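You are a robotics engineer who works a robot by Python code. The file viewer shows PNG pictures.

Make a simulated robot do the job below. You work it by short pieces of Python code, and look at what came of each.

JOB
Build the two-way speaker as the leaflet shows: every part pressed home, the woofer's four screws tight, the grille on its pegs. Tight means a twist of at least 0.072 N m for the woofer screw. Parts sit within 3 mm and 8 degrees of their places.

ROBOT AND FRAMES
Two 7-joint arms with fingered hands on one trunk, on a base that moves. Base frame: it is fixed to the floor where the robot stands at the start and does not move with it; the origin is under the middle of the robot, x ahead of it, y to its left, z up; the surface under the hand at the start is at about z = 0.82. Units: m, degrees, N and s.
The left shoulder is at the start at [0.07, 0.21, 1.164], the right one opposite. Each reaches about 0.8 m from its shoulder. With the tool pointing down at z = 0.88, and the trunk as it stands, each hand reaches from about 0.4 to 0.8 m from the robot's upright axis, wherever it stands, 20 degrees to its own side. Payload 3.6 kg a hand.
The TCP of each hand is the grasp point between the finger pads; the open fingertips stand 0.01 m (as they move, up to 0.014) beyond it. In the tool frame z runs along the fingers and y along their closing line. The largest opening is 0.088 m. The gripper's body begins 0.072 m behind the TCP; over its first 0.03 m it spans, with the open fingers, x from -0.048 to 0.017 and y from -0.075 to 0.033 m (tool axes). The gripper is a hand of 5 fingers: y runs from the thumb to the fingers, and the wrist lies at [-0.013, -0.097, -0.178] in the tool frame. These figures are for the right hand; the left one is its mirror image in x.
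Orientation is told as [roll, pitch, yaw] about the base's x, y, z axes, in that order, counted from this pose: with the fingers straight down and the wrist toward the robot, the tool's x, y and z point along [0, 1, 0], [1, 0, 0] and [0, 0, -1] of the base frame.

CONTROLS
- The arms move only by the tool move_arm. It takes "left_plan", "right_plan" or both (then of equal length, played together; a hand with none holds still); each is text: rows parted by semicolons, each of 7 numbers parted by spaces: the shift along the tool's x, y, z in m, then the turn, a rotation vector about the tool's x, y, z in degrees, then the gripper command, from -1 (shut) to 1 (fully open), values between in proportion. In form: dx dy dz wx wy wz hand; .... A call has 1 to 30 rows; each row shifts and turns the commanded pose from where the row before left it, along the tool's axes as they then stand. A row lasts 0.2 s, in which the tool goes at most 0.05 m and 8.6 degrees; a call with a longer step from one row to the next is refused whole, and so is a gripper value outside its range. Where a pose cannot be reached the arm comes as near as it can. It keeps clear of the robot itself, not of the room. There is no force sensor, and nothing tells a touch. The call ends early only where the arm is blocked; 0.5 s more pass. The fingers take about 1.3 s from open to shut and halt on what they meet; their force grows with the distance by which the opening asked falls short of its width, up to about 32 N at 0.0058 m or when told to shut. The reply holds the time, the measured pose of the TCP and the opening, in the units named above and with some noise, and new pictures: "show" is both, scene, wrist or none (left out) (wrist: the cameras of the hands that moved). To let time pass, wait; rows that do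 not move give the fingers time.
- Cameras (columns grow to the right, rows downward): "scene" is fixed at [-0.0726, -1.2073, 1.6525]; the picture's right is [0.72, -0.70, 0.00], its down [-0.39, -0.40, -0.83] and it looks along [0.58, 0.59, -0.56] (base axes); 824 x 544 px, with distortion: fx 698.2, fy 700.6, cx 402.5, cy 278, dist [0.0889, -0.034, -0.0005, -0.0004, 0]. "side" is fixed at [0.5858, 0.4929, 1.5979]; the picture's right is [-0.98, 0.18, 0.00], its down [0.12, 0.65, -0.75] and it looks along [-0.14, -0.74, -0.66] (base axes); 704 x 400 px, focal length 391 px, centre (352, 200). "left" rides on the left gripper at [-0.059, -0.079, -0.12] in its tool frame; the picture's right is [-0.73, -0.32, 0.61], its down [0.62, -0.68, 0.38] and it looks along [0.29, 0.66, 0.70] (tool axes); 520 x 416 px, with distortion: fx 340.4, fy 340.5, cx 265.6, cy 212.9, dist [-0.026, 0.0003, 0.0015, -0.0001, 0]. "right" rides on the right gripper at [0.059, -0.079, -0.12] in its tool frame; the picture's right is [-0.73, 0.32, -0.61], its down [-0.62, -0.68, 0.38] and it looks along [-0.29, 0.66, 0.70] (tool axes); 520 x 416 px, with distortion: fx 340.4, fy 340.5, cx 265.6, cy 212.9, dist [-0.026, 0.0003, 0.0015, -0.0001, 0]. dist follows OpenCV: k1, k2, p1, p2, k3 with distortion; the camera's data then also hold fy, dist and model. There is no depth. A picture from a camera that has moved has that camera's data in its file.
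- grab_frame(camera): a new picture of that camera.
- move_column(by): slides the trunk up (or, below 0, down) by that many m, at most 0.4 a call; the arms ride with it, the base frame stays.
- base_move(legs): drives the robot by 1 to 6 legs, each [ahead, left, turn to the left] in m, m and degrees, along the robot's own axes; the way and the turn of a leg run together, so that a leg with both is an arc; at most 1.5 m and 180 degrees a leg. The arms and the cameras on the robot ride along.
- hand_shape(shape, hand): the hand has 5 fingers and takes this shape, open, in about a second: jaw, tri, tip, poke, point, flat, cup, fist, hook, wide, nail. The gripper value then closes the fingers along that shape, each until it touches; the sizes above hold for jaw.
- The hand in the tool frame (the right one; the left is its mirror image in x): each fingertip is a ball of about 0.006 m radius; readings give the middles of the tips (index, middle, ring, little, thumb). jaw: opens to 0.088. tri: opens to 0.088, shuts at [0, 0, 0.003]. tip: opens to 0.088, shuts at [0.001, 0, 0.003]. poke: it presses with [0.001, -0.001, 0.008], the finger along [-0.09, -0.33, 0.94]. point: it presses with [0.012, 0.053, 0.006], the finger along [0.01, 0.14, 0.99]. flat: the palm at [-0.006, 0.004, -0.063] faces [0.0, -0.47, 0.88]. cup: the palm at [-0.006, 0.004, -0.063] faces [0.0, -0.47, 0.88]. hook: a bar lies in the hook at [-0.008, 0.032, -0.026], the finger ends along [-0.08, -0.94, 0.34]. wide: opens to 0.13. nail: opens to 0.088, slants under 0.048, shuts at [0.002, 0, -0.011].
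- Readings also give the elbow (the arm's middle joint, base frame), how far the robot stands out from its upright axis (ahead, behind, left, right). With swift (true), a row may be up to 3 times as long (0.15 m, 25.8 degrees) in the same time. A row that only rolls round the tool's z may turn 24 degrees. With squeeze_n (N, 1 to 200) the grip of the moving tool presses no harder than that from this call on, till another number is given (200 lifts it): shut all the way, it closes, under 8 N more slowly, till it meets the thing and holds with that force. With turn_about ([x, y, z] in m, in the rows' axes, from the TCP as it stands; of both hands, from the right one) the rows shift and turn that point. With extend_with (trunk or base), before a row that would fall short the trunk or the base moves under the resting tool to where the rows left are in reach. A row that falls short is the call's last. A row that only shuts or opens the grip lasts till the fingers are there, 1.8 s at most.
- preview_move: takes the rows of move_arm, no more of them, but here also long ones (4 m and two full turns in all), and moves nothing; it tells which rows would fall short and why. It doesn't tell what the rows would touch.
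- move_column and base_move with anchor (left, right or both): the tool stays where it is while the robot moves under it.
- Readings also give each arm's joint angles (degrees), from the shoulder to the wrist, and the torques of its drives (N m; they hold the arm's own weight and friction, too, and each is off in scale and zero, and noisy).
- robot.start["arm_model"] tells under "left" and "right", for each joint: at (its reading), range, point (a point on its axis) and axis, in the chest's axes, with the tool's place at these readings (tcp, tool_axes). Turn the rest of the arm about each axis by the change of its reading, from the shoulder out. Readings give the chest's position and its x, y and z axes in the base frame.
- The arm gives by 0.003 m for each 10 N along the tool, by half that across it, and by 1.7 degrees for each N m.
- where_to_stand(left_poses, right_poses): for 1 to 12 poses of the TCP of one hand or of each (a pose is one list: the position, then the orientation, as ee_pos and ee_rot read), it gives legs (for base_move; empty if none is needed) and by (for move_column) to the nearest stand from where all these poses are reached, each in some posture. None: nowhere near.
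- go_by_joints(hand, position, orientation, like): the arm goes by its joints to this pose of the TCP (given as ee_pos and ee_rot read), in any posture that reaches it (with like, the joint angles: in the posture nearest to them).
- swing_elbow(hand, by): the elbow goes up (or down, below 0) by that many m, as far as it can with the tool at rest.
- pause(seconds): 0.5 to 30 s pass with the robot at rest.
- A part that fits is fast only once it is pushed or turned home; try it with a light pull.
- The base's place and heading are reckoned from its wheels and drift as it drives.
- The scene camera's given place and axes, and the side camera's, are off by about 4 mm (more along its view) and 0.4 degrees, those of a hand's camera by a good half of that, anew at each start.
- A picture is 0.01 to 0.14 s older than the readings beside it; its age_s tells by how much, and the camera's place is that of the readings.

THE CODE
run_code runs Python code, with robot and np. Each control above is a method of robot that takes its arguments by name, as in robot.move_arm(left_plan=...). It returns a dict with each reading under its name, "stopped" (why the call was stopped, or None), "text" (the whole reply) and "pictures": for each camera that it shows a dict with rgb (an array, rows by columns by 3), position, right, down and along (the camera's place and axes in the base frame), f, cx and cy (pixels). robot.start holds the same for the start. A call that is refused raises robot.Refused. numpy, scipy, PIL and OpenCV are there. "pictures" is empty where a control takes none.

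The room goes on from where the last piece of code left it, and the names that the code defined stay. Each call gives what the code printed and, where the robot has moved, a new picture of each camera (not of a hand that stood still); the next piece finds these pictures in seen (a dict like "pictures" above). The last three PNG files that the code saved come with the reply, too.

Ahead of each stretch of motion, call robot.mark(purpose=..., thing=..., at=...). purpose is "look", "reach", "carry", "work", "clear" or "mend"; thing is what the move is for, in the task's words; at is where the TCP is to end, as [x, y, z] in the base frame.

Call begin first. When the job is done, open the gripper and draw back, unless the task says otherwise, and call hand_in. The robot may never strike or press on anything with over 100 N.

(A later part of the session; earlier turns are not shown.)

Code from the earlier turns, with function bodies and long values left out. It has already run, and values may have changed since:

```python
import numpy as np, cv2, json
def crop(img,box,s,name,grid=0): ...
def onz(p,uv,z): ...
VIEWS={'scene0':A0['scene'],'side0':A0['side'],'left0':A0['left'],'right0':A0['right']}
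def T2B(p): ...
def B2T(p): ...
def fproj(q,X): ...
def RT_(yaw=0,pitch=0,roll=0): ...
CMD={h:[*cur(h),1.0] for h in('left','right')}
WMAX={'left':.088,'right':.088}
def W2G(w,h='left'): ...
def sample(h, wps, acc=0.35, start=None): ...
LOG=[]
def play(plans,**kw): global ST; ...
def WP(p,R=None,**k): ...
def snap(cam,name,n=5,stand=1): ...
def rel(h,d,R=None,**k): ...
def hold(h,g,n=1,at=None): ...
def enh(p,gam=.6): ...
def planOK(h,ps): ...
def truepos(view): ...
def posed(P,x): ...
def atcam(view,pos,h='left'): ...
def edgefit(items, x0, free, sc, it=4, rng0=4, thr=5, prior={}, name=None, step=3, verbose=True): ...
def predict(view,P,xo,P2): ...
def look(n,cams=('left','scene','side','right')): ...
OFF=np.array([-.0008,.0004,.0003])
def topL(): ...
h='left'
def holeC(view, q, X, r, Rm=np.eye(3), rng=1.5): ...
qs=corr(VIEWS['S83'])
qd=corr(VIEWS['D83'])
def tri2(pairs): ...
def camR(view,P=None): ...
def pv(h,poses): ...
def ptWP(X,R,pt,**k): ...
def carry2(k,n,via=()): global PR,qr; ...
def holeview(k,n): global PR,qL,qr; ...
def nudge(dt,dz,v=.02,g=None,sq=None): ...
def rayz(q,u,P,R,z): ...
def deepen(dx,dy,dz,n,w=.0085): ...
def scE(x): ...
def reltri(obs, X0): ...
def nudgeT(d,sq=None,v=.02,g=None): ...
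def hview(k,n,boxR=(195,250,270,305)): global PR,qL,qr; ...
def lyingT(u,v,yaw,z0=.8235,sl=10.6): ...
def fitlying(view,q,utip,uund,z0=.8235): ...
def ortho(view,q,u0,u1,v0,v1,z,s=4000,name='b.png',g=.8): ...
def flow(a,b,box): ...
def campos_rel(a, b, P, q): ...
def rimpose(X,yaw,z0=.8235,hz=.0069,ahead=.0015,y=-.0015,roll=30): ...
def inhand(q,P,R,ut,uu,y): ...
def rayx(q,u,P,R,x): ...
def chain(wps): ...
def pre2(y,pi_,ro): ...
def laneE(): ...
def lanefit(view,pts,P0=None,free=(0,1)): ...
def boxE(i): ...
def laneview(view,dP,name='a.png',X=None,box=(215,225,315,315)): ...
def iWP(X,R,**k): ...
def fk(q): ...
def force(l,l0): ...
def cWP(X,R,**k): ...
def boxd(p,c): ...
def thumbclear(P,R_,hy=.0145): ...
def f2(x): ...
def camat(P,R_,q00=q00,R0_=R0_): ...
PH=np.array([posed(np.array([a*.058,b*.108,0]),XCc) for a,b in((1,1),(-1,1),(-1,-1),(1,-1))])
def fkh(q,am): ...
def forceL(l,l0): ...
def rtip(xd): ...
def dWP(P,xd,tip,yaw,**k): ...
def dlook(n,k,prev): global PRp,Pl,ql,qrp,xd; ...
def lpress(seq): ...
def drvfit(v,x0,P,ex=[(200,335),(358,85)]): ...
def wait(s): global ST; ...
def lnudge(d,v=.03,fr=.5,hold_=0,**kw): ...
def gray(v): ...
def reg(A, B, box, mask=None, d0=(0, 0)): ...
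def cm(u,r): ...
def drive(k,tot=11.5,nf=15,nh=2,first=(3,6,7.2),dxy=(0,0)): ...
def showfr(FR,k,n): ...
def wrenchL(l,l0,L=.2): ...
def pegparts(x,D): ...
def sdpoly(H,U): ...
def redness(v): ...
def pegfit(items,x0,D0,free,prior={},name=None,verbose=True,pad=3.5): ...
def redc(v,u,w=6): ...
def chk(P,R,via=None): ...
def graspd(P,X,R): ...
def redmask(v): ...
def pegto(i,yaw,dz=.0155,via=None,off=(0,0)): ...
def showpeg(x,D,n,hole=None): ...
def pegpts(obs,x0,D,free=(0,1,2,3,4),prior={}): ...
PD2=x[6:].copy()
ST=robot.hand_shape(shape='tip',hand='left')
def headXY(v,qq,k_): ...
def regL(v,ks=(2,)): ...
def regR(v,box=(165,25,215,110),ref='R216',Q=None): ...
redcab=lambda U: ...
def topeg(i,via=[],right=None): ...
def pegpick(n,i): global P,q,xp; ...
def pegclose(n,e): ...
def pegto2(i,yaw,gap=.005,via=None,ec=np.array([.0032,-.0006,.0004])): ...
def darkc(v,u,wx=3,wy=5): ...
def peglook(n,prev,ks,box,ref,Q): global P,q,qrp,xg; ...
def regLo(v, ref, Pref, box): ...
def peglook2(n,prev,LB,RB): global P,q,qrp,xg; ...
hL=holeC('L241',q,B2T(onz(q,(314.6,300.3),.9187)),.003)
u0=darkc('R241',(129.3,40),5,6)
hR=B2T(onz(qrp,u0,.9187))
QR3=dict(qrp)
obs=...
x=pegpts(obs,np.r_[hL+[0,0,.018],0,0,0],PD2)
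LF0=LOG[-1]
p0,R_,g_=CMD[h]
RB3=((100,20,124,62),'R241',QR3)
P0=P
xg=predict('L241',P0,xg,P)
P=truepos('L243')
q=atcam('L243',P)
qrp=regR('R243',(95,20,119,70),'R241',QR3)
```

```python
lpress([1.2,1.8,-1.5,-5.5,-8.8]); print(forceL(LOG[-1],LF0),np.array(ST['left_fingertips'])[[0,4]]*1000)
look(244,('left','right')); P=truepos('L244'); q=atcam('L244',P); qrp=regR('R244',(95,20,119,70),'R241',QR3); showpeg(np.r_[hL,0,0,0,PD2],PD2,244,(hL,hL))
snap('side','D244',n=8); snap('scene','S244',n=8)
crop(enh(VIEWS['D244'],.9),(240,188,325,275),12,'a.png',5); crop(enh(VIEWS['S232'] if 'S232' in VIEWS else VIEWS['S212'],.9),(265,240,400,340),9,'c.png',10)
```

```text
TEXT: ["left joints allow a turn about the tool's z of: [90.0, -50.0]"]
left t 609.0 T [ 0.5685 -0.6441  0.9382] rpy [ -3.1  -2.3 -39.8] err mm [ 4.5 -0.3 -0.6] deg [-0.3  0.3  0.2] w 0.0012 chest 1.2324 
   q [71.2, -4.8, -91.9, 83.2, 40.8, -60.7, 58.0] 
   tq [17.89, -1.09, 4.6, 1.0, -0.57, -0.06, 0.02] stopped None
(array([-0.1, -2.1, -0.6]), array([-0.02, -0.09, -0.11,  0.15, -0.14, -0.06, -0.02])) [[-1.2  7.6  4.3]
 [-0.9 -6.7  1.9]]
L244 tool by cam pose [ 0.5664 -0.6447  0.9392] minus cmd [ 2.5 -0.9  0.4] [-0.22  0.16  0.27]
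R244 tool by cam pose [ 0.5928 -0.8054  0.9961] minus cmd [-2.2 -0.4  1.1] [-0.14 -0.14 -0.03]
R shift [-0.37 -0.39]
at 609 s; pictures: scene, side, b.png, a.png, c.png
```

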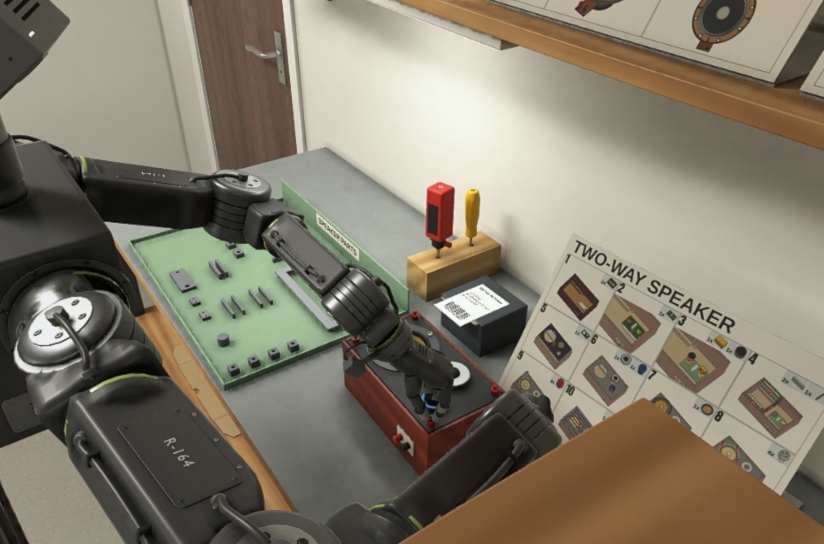

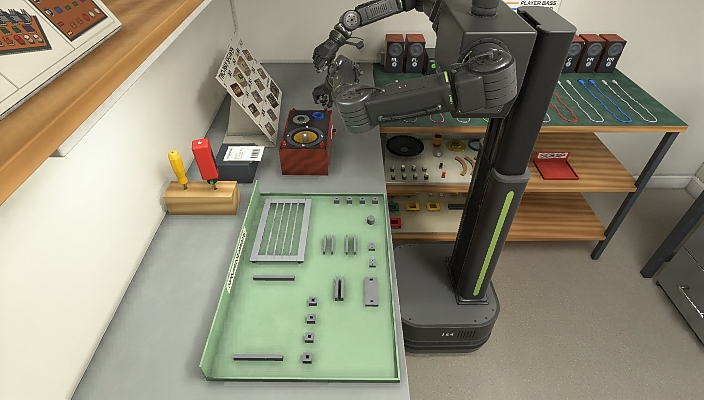

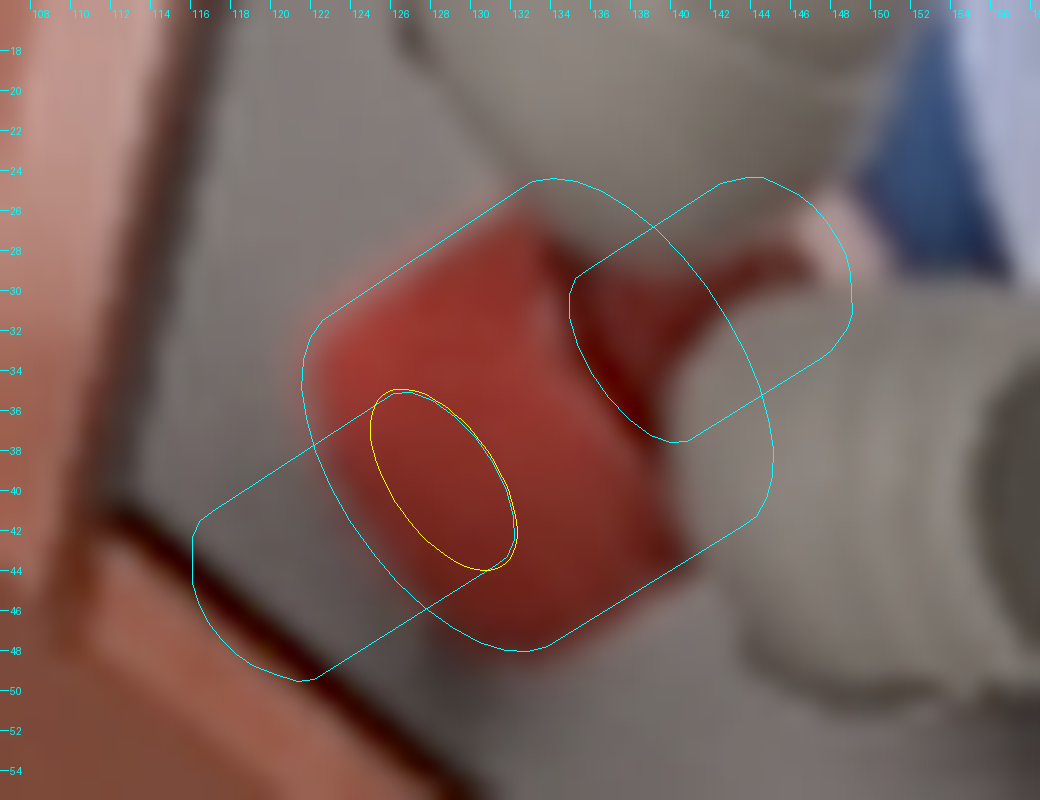

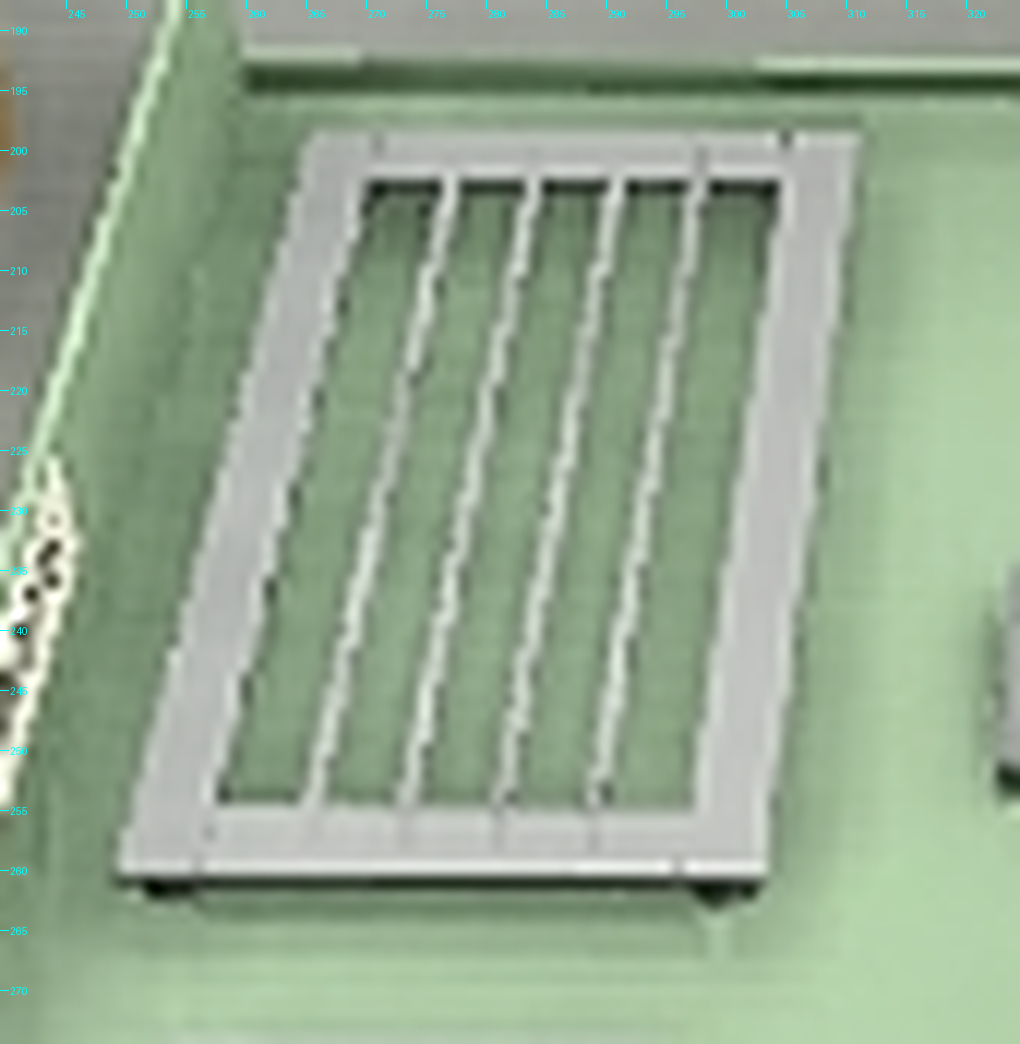

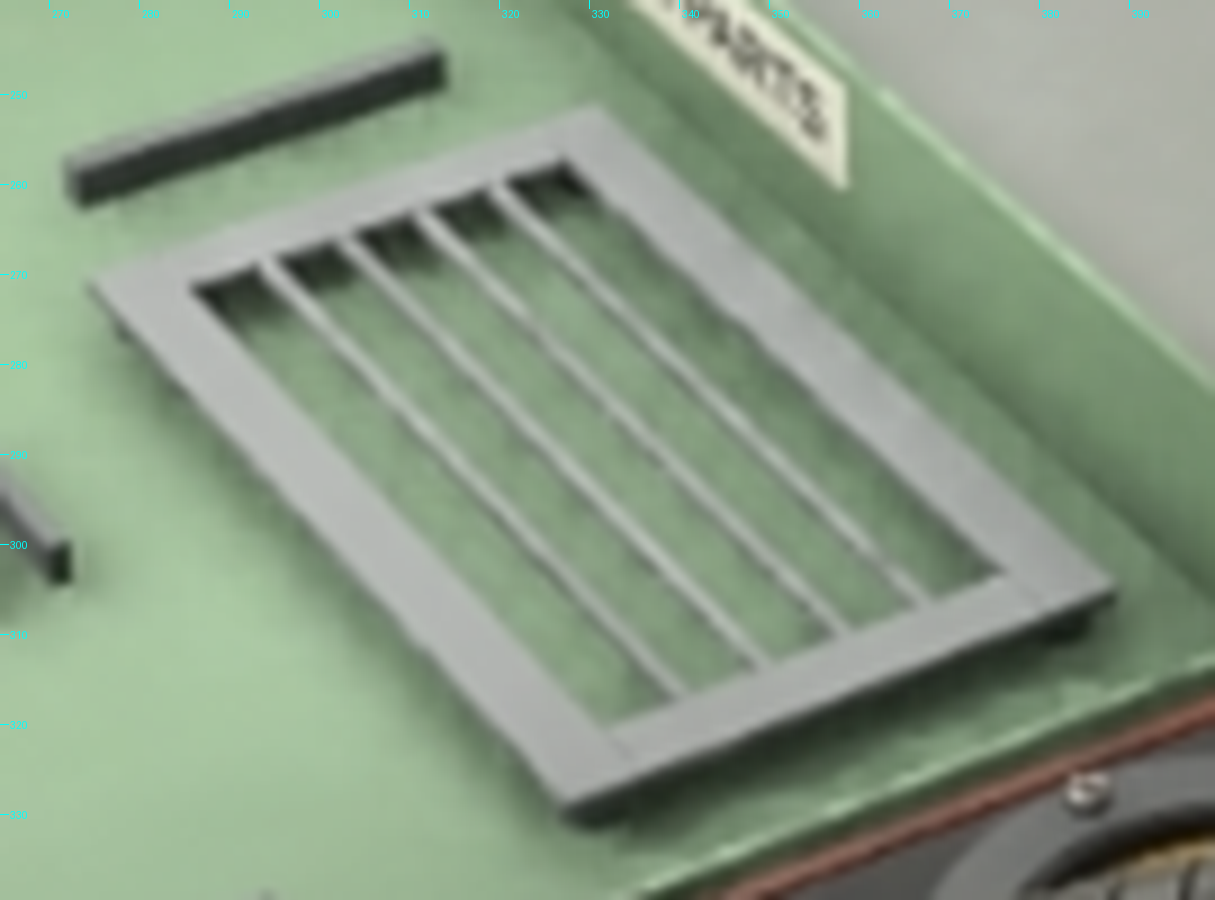

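```python
C=[]
for ud,us in (((249.3,260.3),(330.0,251.0)),((303.2,260.5),(273.2,271.0)),((311.0,198.4),(326.3,329.0)),((264.8,198.4),(387.3,305.0)),((257.3,254.4),(327.0,257.3)),((297.2,255.0),(284.3,271.4)),((304.6,202.2),(330.7,320.8)),((270,202.2),(376.0,302.8))):
    X,res=tri2([(qd,ud),(qs,us)]); C.append(X); print(X,res)
C=np.array(C)
def grilleE(x):
    a,b,fw,bp,bw=x[6:11]; L=[]
    for A,B in ((a,b),(a-fw,b-fw)):
        c=[(-A,-B),(A,-B),(A,B),(-A,B)]; L+=[[[*c[i],0],[*c[(i+1)%4],0]] for i in range(4)]
    return posed(np.array(L,float),x)
crop(enh(VIEWS['L213'],.7),(350,0,520,135),7,'a.png',10); crop(enh(VIEWS['L217'],.6),(60,320,240,416),7,'b.png',10)
cand=[]
for v in VIEWS:
    if v[0] in 'LR' and 'tool' in VIEWS[v]:
        try: qq=atcam(v,truepos(v)) if v[0]=='L' else camR(v)[1]
        except Exception: continue
        Xb=T2B(C[:4]); uv=fproj(qq,Xb); z=(Xb-qq['position'])@qq['along']; ins=(uv[:,0]>0)&(uv[:,0]<520)&(uv[:,1]>0)&(uv[:,1]<416)&(z>0.03)
        if ins.any(): cand.append((round(float(np.linalg.norm(Xb-qq['position'],axis=1)[ins].min()),2),v,int(ins.sum()),round(float(B2T(qq['position'])[2]),2)))
print(sorted(cand)[:40])
```

```text
[ 0.7347 -0.0458  0.8378] [array([0.1, 0.1]), array([ 0.1, -0.1])]
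[ 0.5995 -0.0458  0.8365] [array([0.4, 0.1]), array([ 0.5, -0.2])]
[ 0.5966 -0.2798  0.8377] [array([0.5, 0.2]), array([ 0.8, -0.5])]
[ 0.7328 -0.2802  0.8371] [array([0.6, 0.3]), array([ 0.8, -0.6])]
[ 0.7174 -0.0645  0.8381] [array([0.4, 0.1]), array([ 0.4, -0.2])]
[ 0.6165 -0.0625  0.8381] [array([0.2, 0.1]), array([ 0.2, -0.1])]
[ 0.6147 -0.2631  0.8379] [array([0.3, 0.1]), array([ 0.5, -0.3])]
[ 0.716  -0.2633  0.838 ] [array([0.2, 0.1]), array([ 0.2, -0.2])]
[(0.16, 'R178', 2, 0.95), (0.17, 'L214', 1, 0.97), (0.17, 'L215c', 1, 0.96), (0.18, 'L66', 2, 0.97), (0.18, 'R116c', 2, 0.95), (0.19, 'L213', 2, 0.99), (0.19, 'R115', 2, 0.95), (0.19, 'R116', 2, 0.96), (0.2, 'L215', 2, 0.99), (0.2, 'R103', 3, 0.96), (0.2, 'R104', 3, 0.95), (0.2, 'R105', 3, 0.95), (0.2, 'R114', 2, 0.97), (0.2, 'R153', 3, 0.96), (0.2, 'R154', 3, 0.96), (0.21, 'R106', 3, 0.98), (0.22, 'R102', 3, 0.99), (0.22, 'R180', 4, 0.96), (0.23, 'L59', 2, 0.96), (0.23, 'L68', 1, 0.97), (0.23, 'R110', 3, 0.96), (0.23, 'R111c', 3, 0.95), (0.23, 'R126', 3, 0.96), (0.23, 'R127', 3, 0.96), (0.23, 'R127b', 3, 0.96), (0.23, 'R127c', 3, 0.96), (0.23, 'R128', 3, 0.95), (0.23, 'R129', 3, 0.96), (0.23, 'R129c', 3, 0.95), (0.23, 'R129d', 3, 0.95), (0.23, 'R130', 3, 0.96), (0.23, 'R130b', 3, 0.96), (0.23, 'R130c', 3, 0.95), (0.23, 'R141', 3, 0.97), (0.23, 'R142c', 3, 0.97), (0.23, 'R143c', 3, 0.97), (0.23, 'R143o', 3, 0.97), (0.23, 'R144', 3, 0.97), (0.23, 'R144c', 3, 0.97), (0.24, 'L50', 2, 1.0)]
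at 609 s; pictures: a.png, b.png
```

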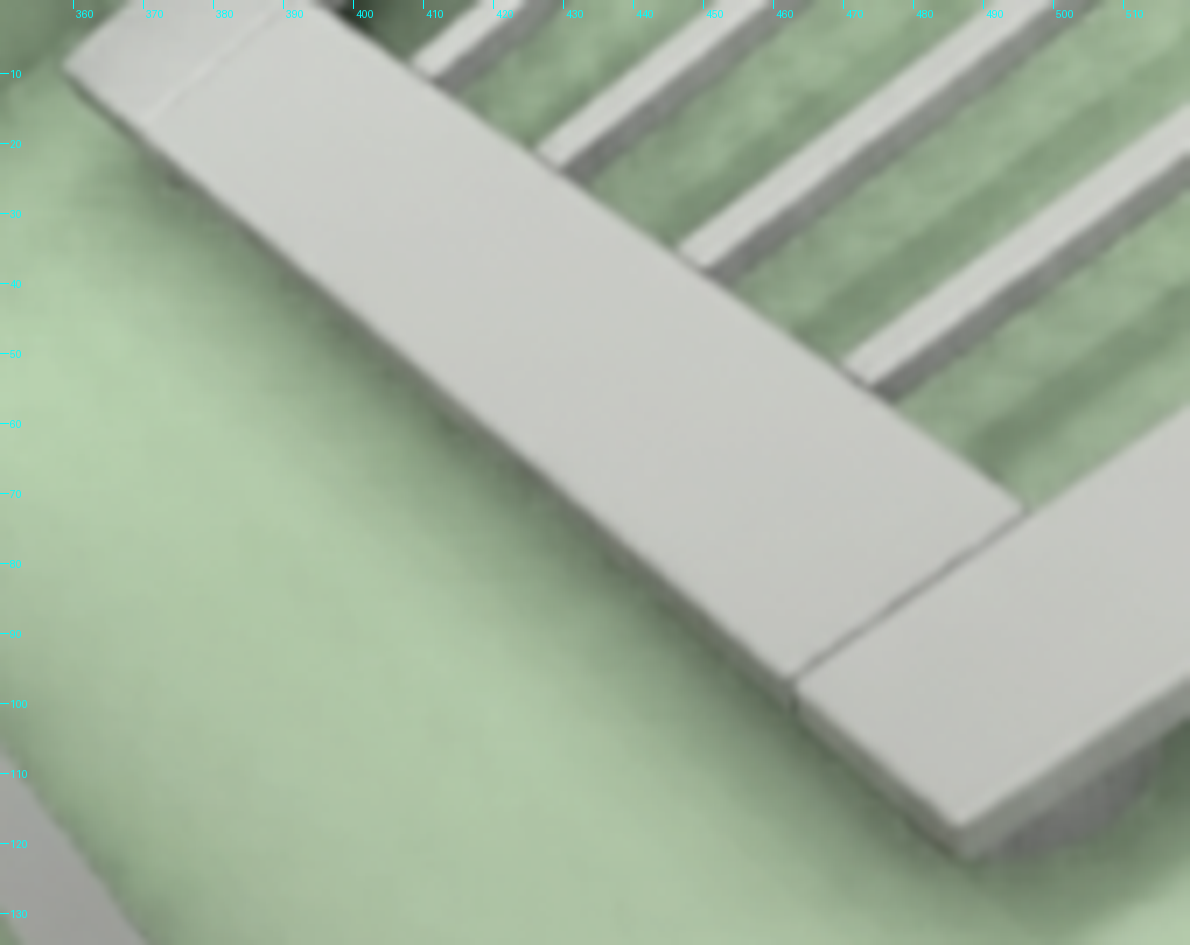

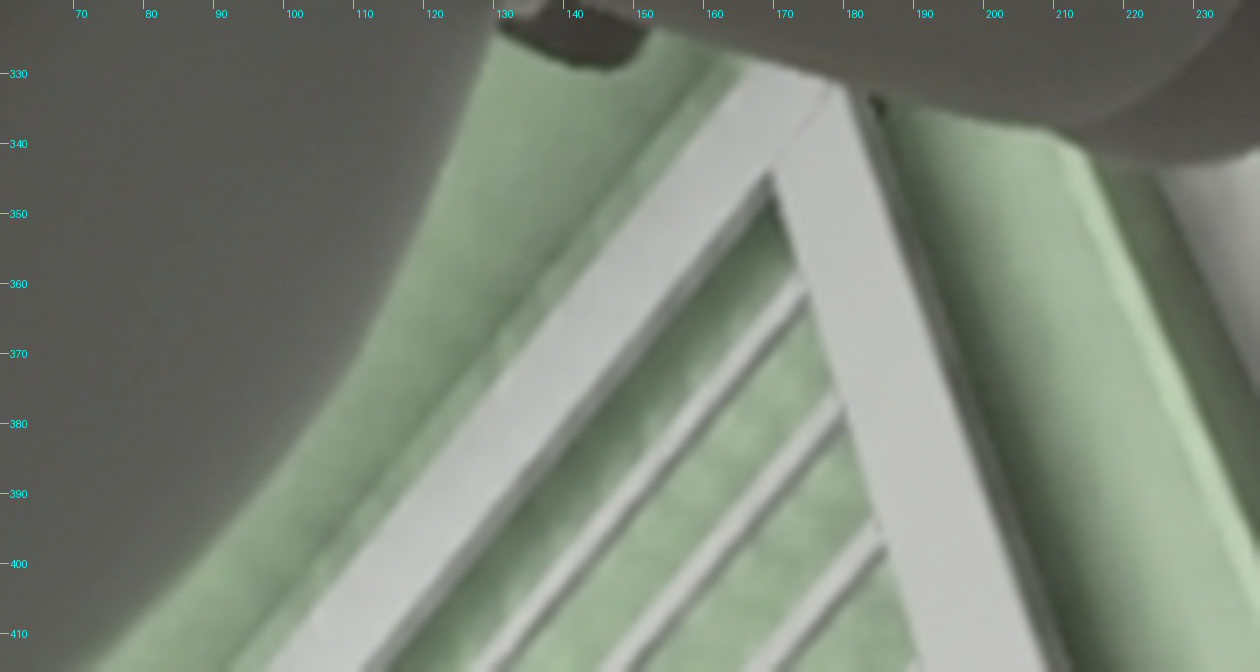

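```python
def grilleL(x,D,bars=True):
    a,b,fw,bp,bw=D; L=[]
    c=[(-a,-b),(a,-b),(a,b),(-a,b)]; L+=[[[*c[i],0],[*c[(i+1)%4],0]] for i in range(4)]
    A,B=a-fw,b-fw; L+=[[[-A,-B,0],[-A,B,0]],[[A,-B,0],[A,B,0]]]
    xs=[-A]+[(j-1.5)*bp+s*bw/2 for j in range(4) for s in(-1,1)]+[A]
    for j in range(5):
        for sg in(-1,1): L.append([[xs[2*j]+.001,sg*B,0],[xs[2*j+1]-.001,sg*B,0]])
    if bars:
        for xx in xs[1:-1]: L.append([[xx,-B+.002,0],[xx,B-.002,0]])
    return posed(np.array(L,float),x)
GD=np.array([.067,.117,.017,.0204,.004])
xgr=edgefit([dict(view='D244',cam=qd,lines=lambda x:grilleL(x,GD,False)),dict(view='S212',cam=qs,lines=lambda x:grilleL(x,GD,False))],[.666,-.163,.8377,0,0,-.5],[0,1,2,5],[.001]*3+[1]*3,rng0=2,name='a.png')
q213=atcam('L213',truepos('L213'))
y=edgefit([dict(view='L213',cam=q213,lines=lambda x:grilleL(x,x[6:]),ds=.001)],np.r_[xgr,GD],[0,1,5,6,8,9,10],[.001]*3+[1]*3+[.001]*5,rng0=4,name='b.png')
R0=RT_(0,0,0)
for yw in (0,-1.4):
    print(pv(h,[(T2B([.6,-.6,1.0]),RT_(-30,0,0),0),(T2B([.664,-.163,.90]),RT_(yw),0),(T2B([.664,-.163,.838]),RT_(yw),0),(T2B([.65,-.3,.985]),RT_(yw),0),(T2B([.625,-.5385,.98]),RT_(yw),0),(T2B([.625,-.5385,.935]),RT_(yw),0)]))
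qq=atcam('L213',np.array([.6278,-.5385,.965])); M=R0@VIEWS['L213']['cmd'][1].T
qq=dict(qq); off=qq['position']-T2B([.6278,-.5385,.965])
for k_ in('right','down','along'): qq[k_]=M@np.array(qq[k_])
qq['position']=T2B([.6278,-.5385,.965])+M@off
print([fproj(qq,T2B(p+[0,0,.01]))[0].round(0) for p in PH])
crop(enh(VIEWS['R178'],.7),(0,0,520,416),2,'c.png',50)
```

```text
edgefit [ 666.78 -163.72  837.2    -0.69] n 1270 med 0.2 sd [0.21 0.33 0.29 0.16]
edgefit [ 664.08 -163.51   -1.     66.81   18.03   19.73    3.86] n 84 med 0.07 sd [1.43 1.41 0.92 0.65 1.38 0.26 0.31]
OK
OK
[array([169., 307.]), array([199., 503.]), array([650., 267.]), array([429.,  94.])]
at 609 s; pictures: scene, side, a.png, b.png, c.png
```

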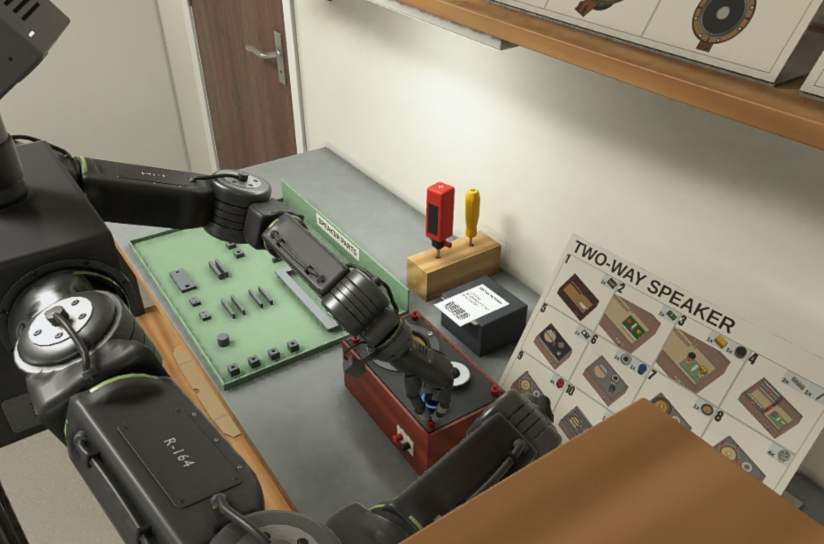

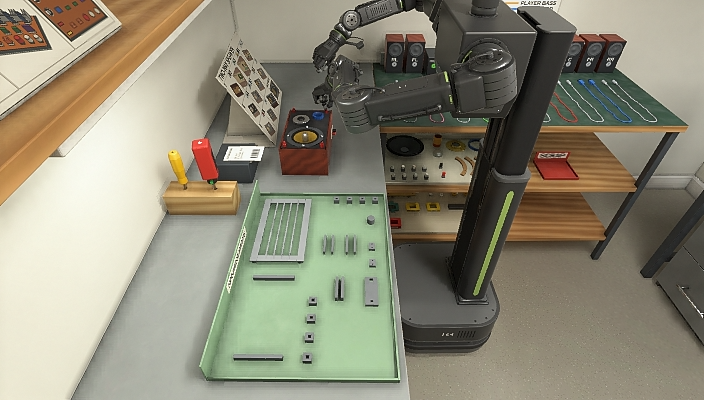

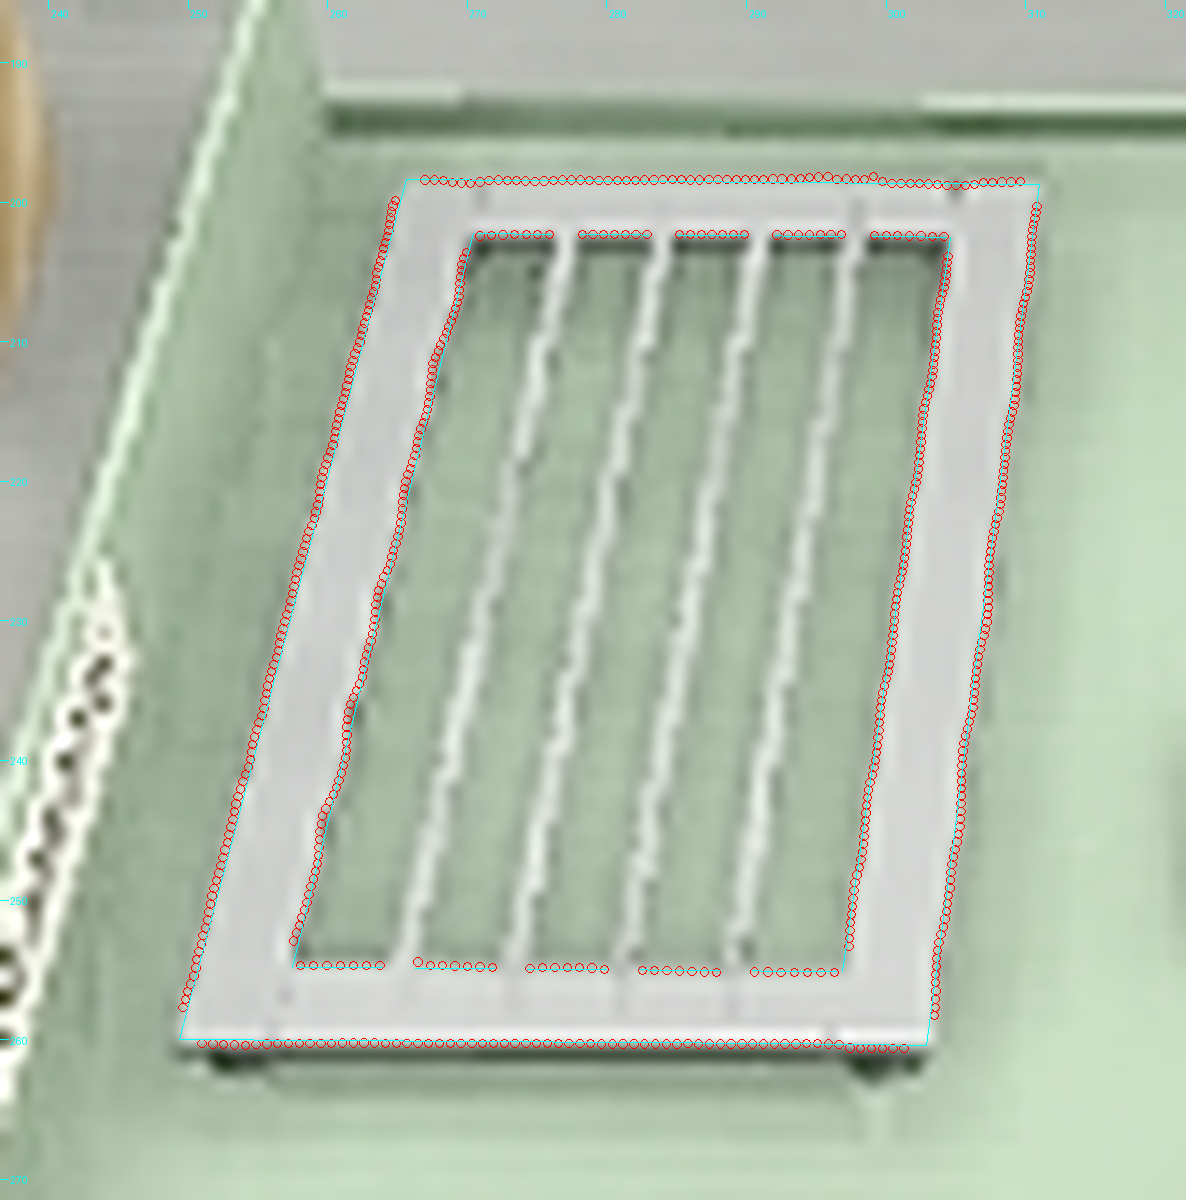

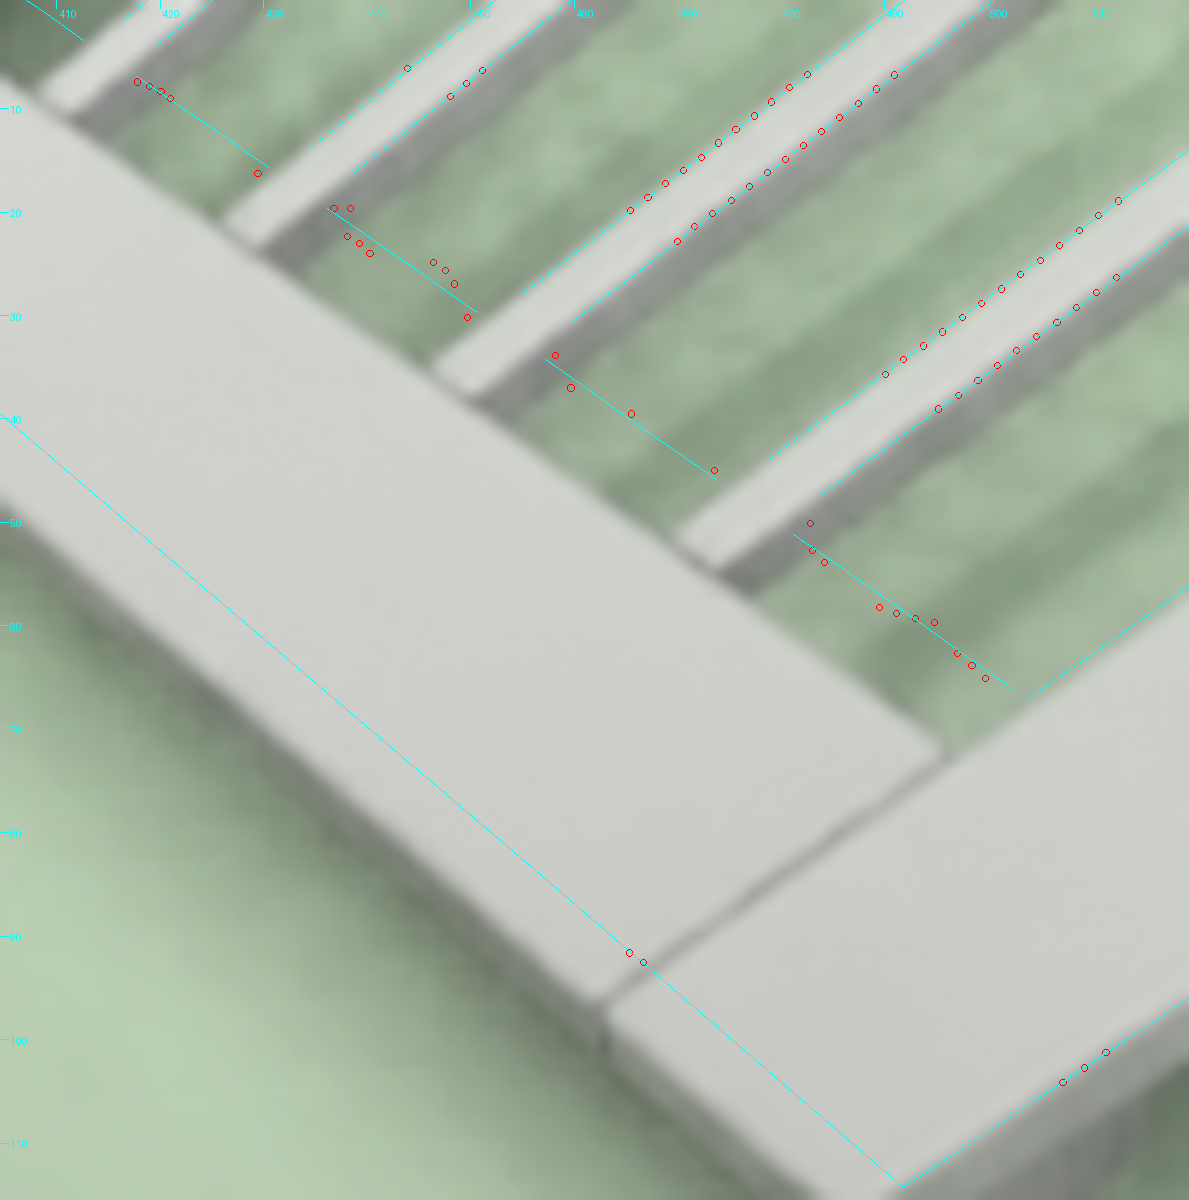

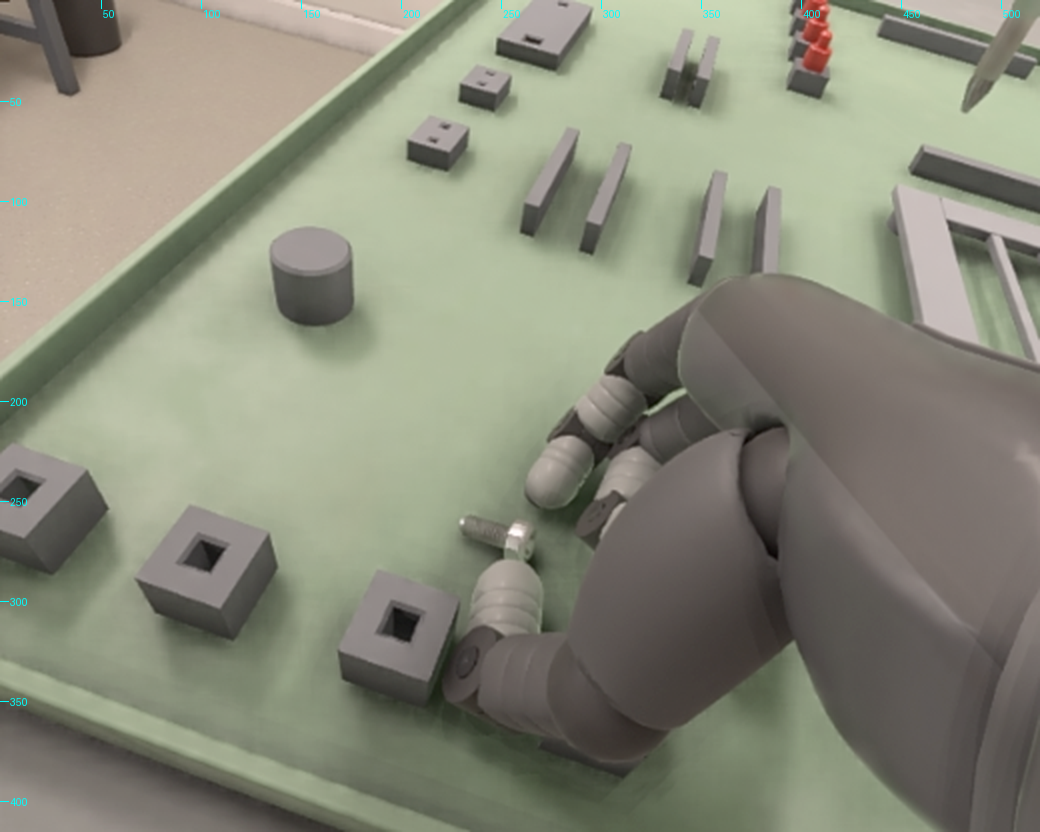

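```python
import inspect
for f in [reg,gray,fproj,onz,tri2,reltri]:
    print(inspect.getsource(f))
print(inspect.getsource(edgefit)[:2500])
look(245)
crop(VIEWS['S245'],(0,0,824,544),1.6,'a.png'); crop(VIEWS['D245'],(0,0,704,400),2,'b.png'); crop(enh(VIEWS['R245'],.7),(0,0,520,416),2,'c.png')
print(ST['text'])
```

```text
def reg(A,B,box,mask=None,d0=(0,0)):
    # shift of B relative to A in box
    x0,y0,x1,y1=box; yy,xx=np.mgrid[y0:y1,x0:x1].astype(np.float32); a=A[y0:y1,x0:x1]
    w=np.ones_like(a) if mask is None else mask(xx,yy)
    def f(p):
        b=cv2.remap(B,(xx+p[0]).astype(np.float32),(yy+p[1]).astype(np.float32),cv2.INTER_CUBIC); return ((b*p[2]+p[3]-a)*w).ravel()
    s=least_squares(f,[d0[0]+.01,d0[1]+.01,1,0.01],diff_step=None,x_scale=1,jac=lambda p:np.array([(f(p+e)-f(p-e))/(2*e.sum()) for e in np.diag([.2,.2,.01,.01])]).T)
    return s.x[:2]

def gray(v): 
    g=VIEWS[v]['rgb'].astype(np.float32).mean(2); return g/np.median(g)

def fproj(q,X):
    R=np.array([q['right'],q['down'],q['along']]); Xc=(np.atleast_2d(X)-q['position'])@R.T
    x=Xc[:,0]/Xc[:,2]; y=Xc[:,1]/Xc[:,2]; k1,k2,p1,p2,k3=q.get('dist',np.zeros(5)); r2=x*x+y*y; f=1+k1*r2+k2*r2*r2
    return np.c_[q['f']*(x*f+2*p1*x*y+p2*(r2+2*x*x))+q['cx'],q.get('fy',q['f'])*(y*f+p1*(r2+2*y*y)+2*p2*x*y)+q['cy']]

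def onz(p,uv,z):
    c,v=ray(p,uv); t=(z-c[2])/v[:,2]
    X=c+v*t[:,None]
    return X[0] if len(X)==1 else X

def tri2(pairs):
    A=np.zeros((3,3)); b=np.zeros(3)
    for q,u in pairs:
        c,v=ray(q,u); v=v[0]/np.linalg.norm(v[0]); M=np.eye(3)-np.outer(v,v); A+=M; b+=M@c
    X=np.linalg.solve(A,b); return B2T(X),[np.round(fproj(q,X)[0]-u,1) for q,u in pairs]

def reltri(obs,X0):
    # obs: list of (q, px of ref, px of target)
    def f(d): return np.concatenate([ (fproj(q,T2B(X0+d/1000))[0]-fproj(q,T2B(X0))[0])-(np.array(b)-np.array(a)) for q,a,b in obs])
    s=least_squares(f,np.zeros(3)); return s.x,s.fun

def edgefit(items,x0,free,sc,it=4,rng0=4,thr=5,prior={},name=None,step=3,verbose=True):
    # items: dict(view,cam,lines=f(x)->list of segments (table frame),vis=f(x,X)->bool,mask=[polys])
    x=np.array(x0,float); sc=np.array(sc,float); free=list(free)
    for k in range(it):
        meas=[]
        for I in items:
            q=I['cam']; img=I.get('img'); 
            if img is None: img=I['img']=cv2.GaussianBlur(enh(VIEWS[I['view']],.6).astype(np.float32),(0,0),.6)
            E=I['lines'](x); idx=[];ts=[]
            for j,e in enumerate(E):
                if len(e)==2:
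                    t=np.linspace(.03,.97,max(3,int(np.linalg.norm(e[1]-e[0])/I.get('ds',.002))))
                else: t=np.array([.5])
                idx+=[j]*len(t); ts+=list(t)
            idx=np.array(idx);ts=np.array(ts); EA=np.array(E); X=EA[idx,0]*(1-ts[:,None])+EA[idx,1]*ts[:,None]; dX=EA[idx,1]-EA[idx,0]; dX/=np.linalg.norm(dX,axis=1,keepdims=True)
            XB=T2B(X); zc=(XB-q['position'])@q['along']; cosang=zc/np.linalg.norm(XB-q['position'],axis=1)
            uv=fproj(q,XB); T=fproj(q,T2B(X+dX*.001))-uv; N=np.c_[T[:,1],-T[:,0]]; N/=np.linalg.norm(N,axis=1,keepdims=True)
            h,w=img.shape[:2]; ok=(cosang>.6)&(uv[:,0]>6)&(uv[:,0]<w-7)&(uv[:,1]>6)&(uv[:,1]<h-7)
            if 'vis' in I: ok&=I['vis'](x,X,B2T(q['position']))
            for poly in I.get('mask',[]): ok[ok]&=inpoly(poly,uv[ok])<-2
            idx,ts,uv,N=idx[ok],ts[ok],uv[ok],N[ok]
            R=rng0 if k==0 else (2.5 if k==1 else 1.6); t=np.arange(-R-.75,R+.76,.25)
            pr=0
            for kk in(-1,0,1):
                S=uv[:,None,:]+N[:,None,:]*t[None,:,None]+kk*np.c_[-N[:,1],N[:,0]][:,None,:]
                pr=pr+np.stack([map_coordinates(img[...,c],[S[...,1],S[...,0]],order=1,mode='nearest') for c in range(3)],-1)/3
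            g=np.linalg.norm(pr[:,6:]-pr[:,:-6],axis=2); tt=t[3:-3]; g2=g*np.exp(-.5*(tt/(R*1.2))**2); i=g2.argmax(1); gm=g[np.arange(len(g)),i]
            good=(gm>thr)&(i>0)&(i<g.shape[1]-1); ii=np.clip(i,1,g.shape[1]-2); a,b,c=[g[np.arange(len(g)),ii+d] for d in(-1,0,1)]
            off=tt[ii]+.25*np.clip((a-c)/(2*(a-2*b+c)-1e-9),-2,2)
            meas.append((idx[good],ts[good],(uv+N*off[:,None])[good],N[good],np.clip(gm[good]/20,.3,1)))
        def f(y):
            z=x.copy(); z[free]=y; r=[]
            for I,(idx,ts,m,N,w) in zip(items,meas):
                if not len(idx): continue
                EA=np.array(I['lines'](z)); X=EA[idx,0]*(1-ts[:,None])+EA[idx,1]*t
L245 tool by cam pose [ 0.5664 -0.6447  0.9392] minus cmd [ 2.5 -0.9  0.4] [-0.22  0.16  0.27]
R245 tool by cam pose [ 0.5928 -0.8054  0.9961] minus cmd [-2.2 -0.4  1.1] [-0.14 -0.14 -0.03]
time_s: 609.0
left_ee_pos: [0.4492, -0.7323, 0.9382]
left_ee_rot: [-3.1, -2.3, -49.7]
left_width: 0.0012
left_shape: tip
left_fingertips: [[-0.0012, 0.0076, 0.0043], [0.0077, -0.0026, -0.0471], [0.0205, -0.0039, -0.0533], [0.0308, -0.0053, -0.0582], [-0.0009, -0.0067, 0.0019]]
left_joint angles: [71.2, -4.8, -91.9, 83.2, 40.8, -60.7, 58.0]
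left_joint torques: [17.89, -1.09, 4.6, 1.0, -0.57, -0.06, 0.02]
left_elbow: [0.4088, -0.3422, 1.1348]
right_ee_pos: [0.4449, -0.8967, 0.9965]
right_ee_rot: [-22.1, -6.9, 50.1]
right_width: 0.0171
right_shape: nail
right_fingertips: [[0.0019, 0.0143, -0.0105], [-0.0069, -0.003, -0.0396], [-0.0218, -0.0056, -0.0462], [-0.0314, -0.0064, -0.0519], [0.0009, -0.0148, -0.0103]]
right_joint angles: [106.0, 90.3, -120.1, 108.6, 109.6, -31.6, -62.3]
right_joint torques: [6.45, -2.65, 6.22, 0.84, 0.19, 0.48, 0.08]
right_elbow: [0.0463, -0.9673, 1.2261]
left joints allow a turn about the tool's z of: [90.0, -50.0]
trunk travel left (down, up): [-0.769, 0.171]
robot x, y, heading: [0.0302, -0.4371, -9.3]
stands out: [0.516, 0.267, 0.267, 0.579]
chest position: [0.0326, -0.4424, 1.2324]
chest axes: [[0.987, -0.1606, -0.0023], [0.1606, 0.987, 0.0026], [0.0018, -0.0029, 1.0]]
at 609 s; pictures: a.png, b.png, c.png
```

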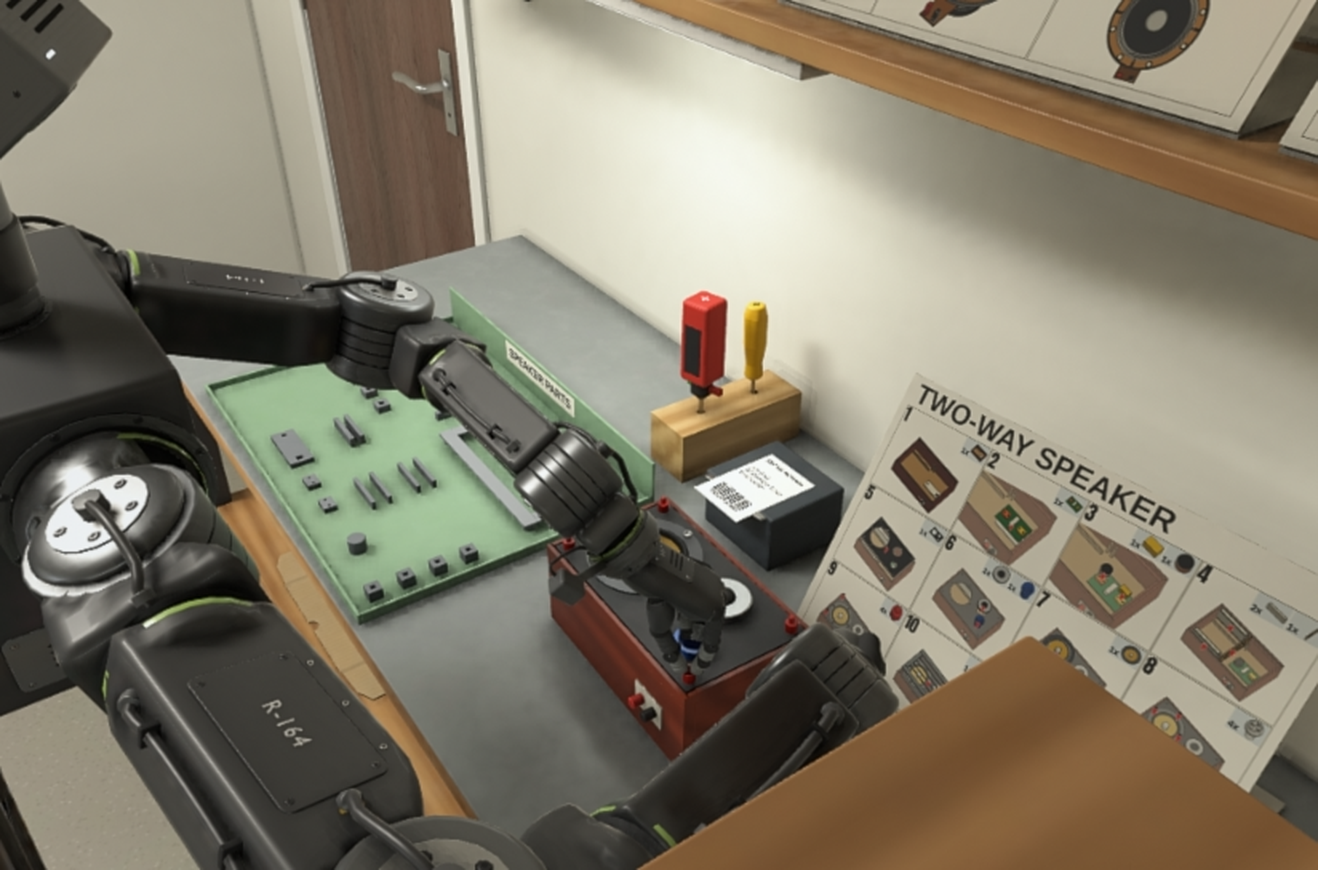

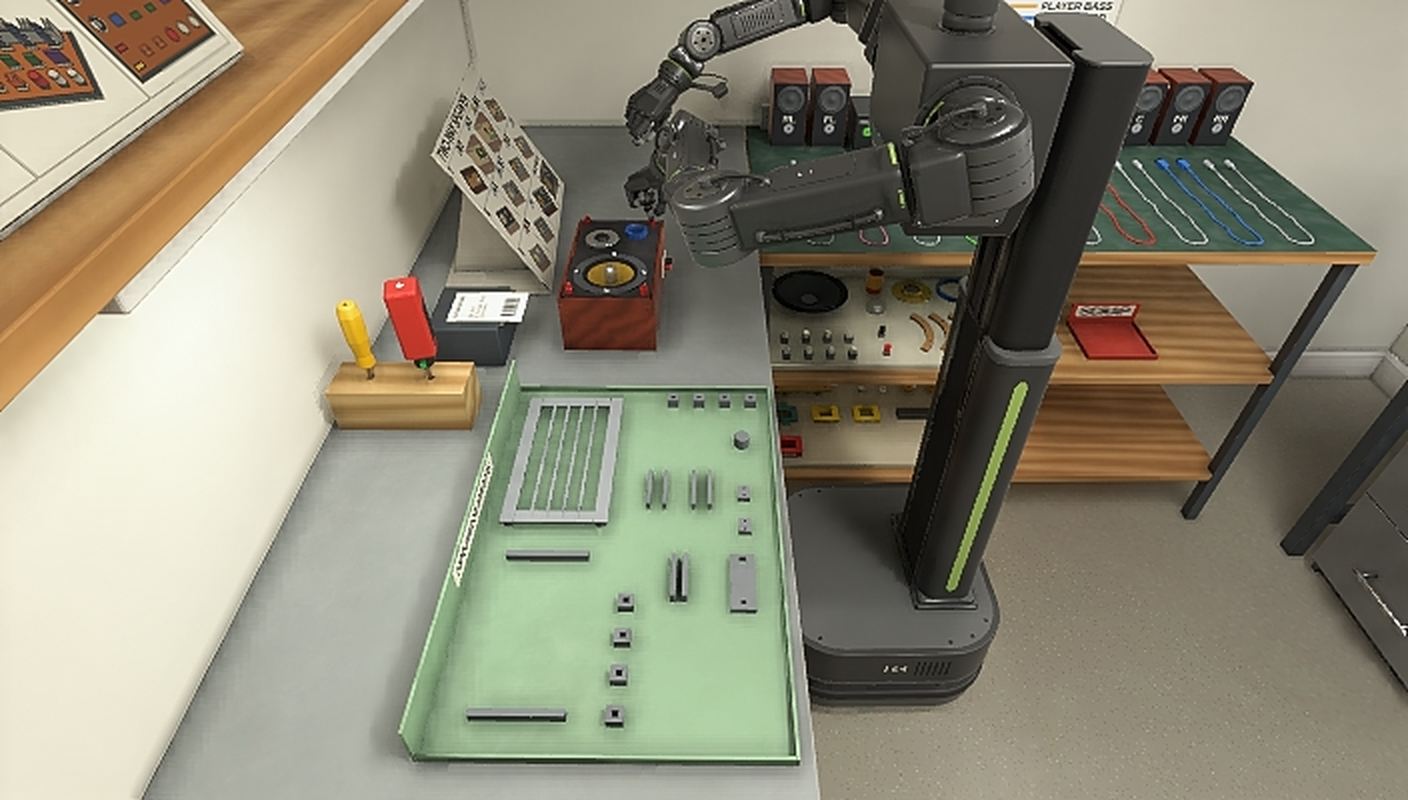

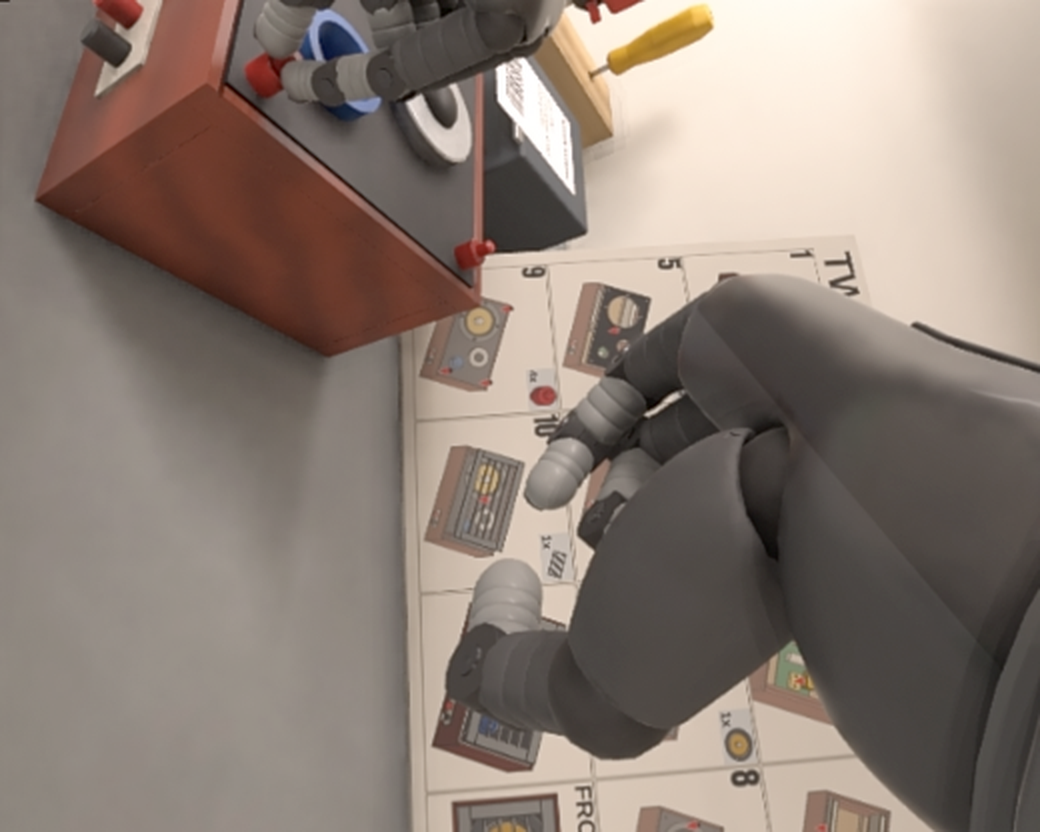

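```python
crop(enh(VIEWS['R245'],.9),(200,200,300,305),10,'a.png'); crop(VIEWS['D245'],(240,188,325,272),12,'b.png')
print(OFF,WMAX,xgr,GD)
print(B2T(CMD[h][0]))
Rg=RT_(-0.7,0,0)
st=[CMD[h][0],CMD[h][1],W2G(.016)]
ps=hold(h,W2G(.016))+sample(h,[rel(h,[0,0,.04],g=W2G(.016),v=.12,b=.02),WP([.64,-.36,.995],RT_(-12,0,0),g=.2),WP([.662,-.161,.985],Rg,g=.6,b=.05),WP([.662,-.161,.90],Rg,g=.6,v=.15)],start=st)
print(len(ps),planOK(h,ps))
```

```text
[-0.0008  0.0004  0.0003] {'left': 0.088, 'right': 0.088} [ 0.6668 -0.1637  0.8372  0.      0.     -0.6935] [0.067  0.117  0.017  0.0204 0.004 ]
[ 0.5639 -0.6438  0.9388]
19 True
at 609 s; pictures: scene, side, a.png, b.png
```

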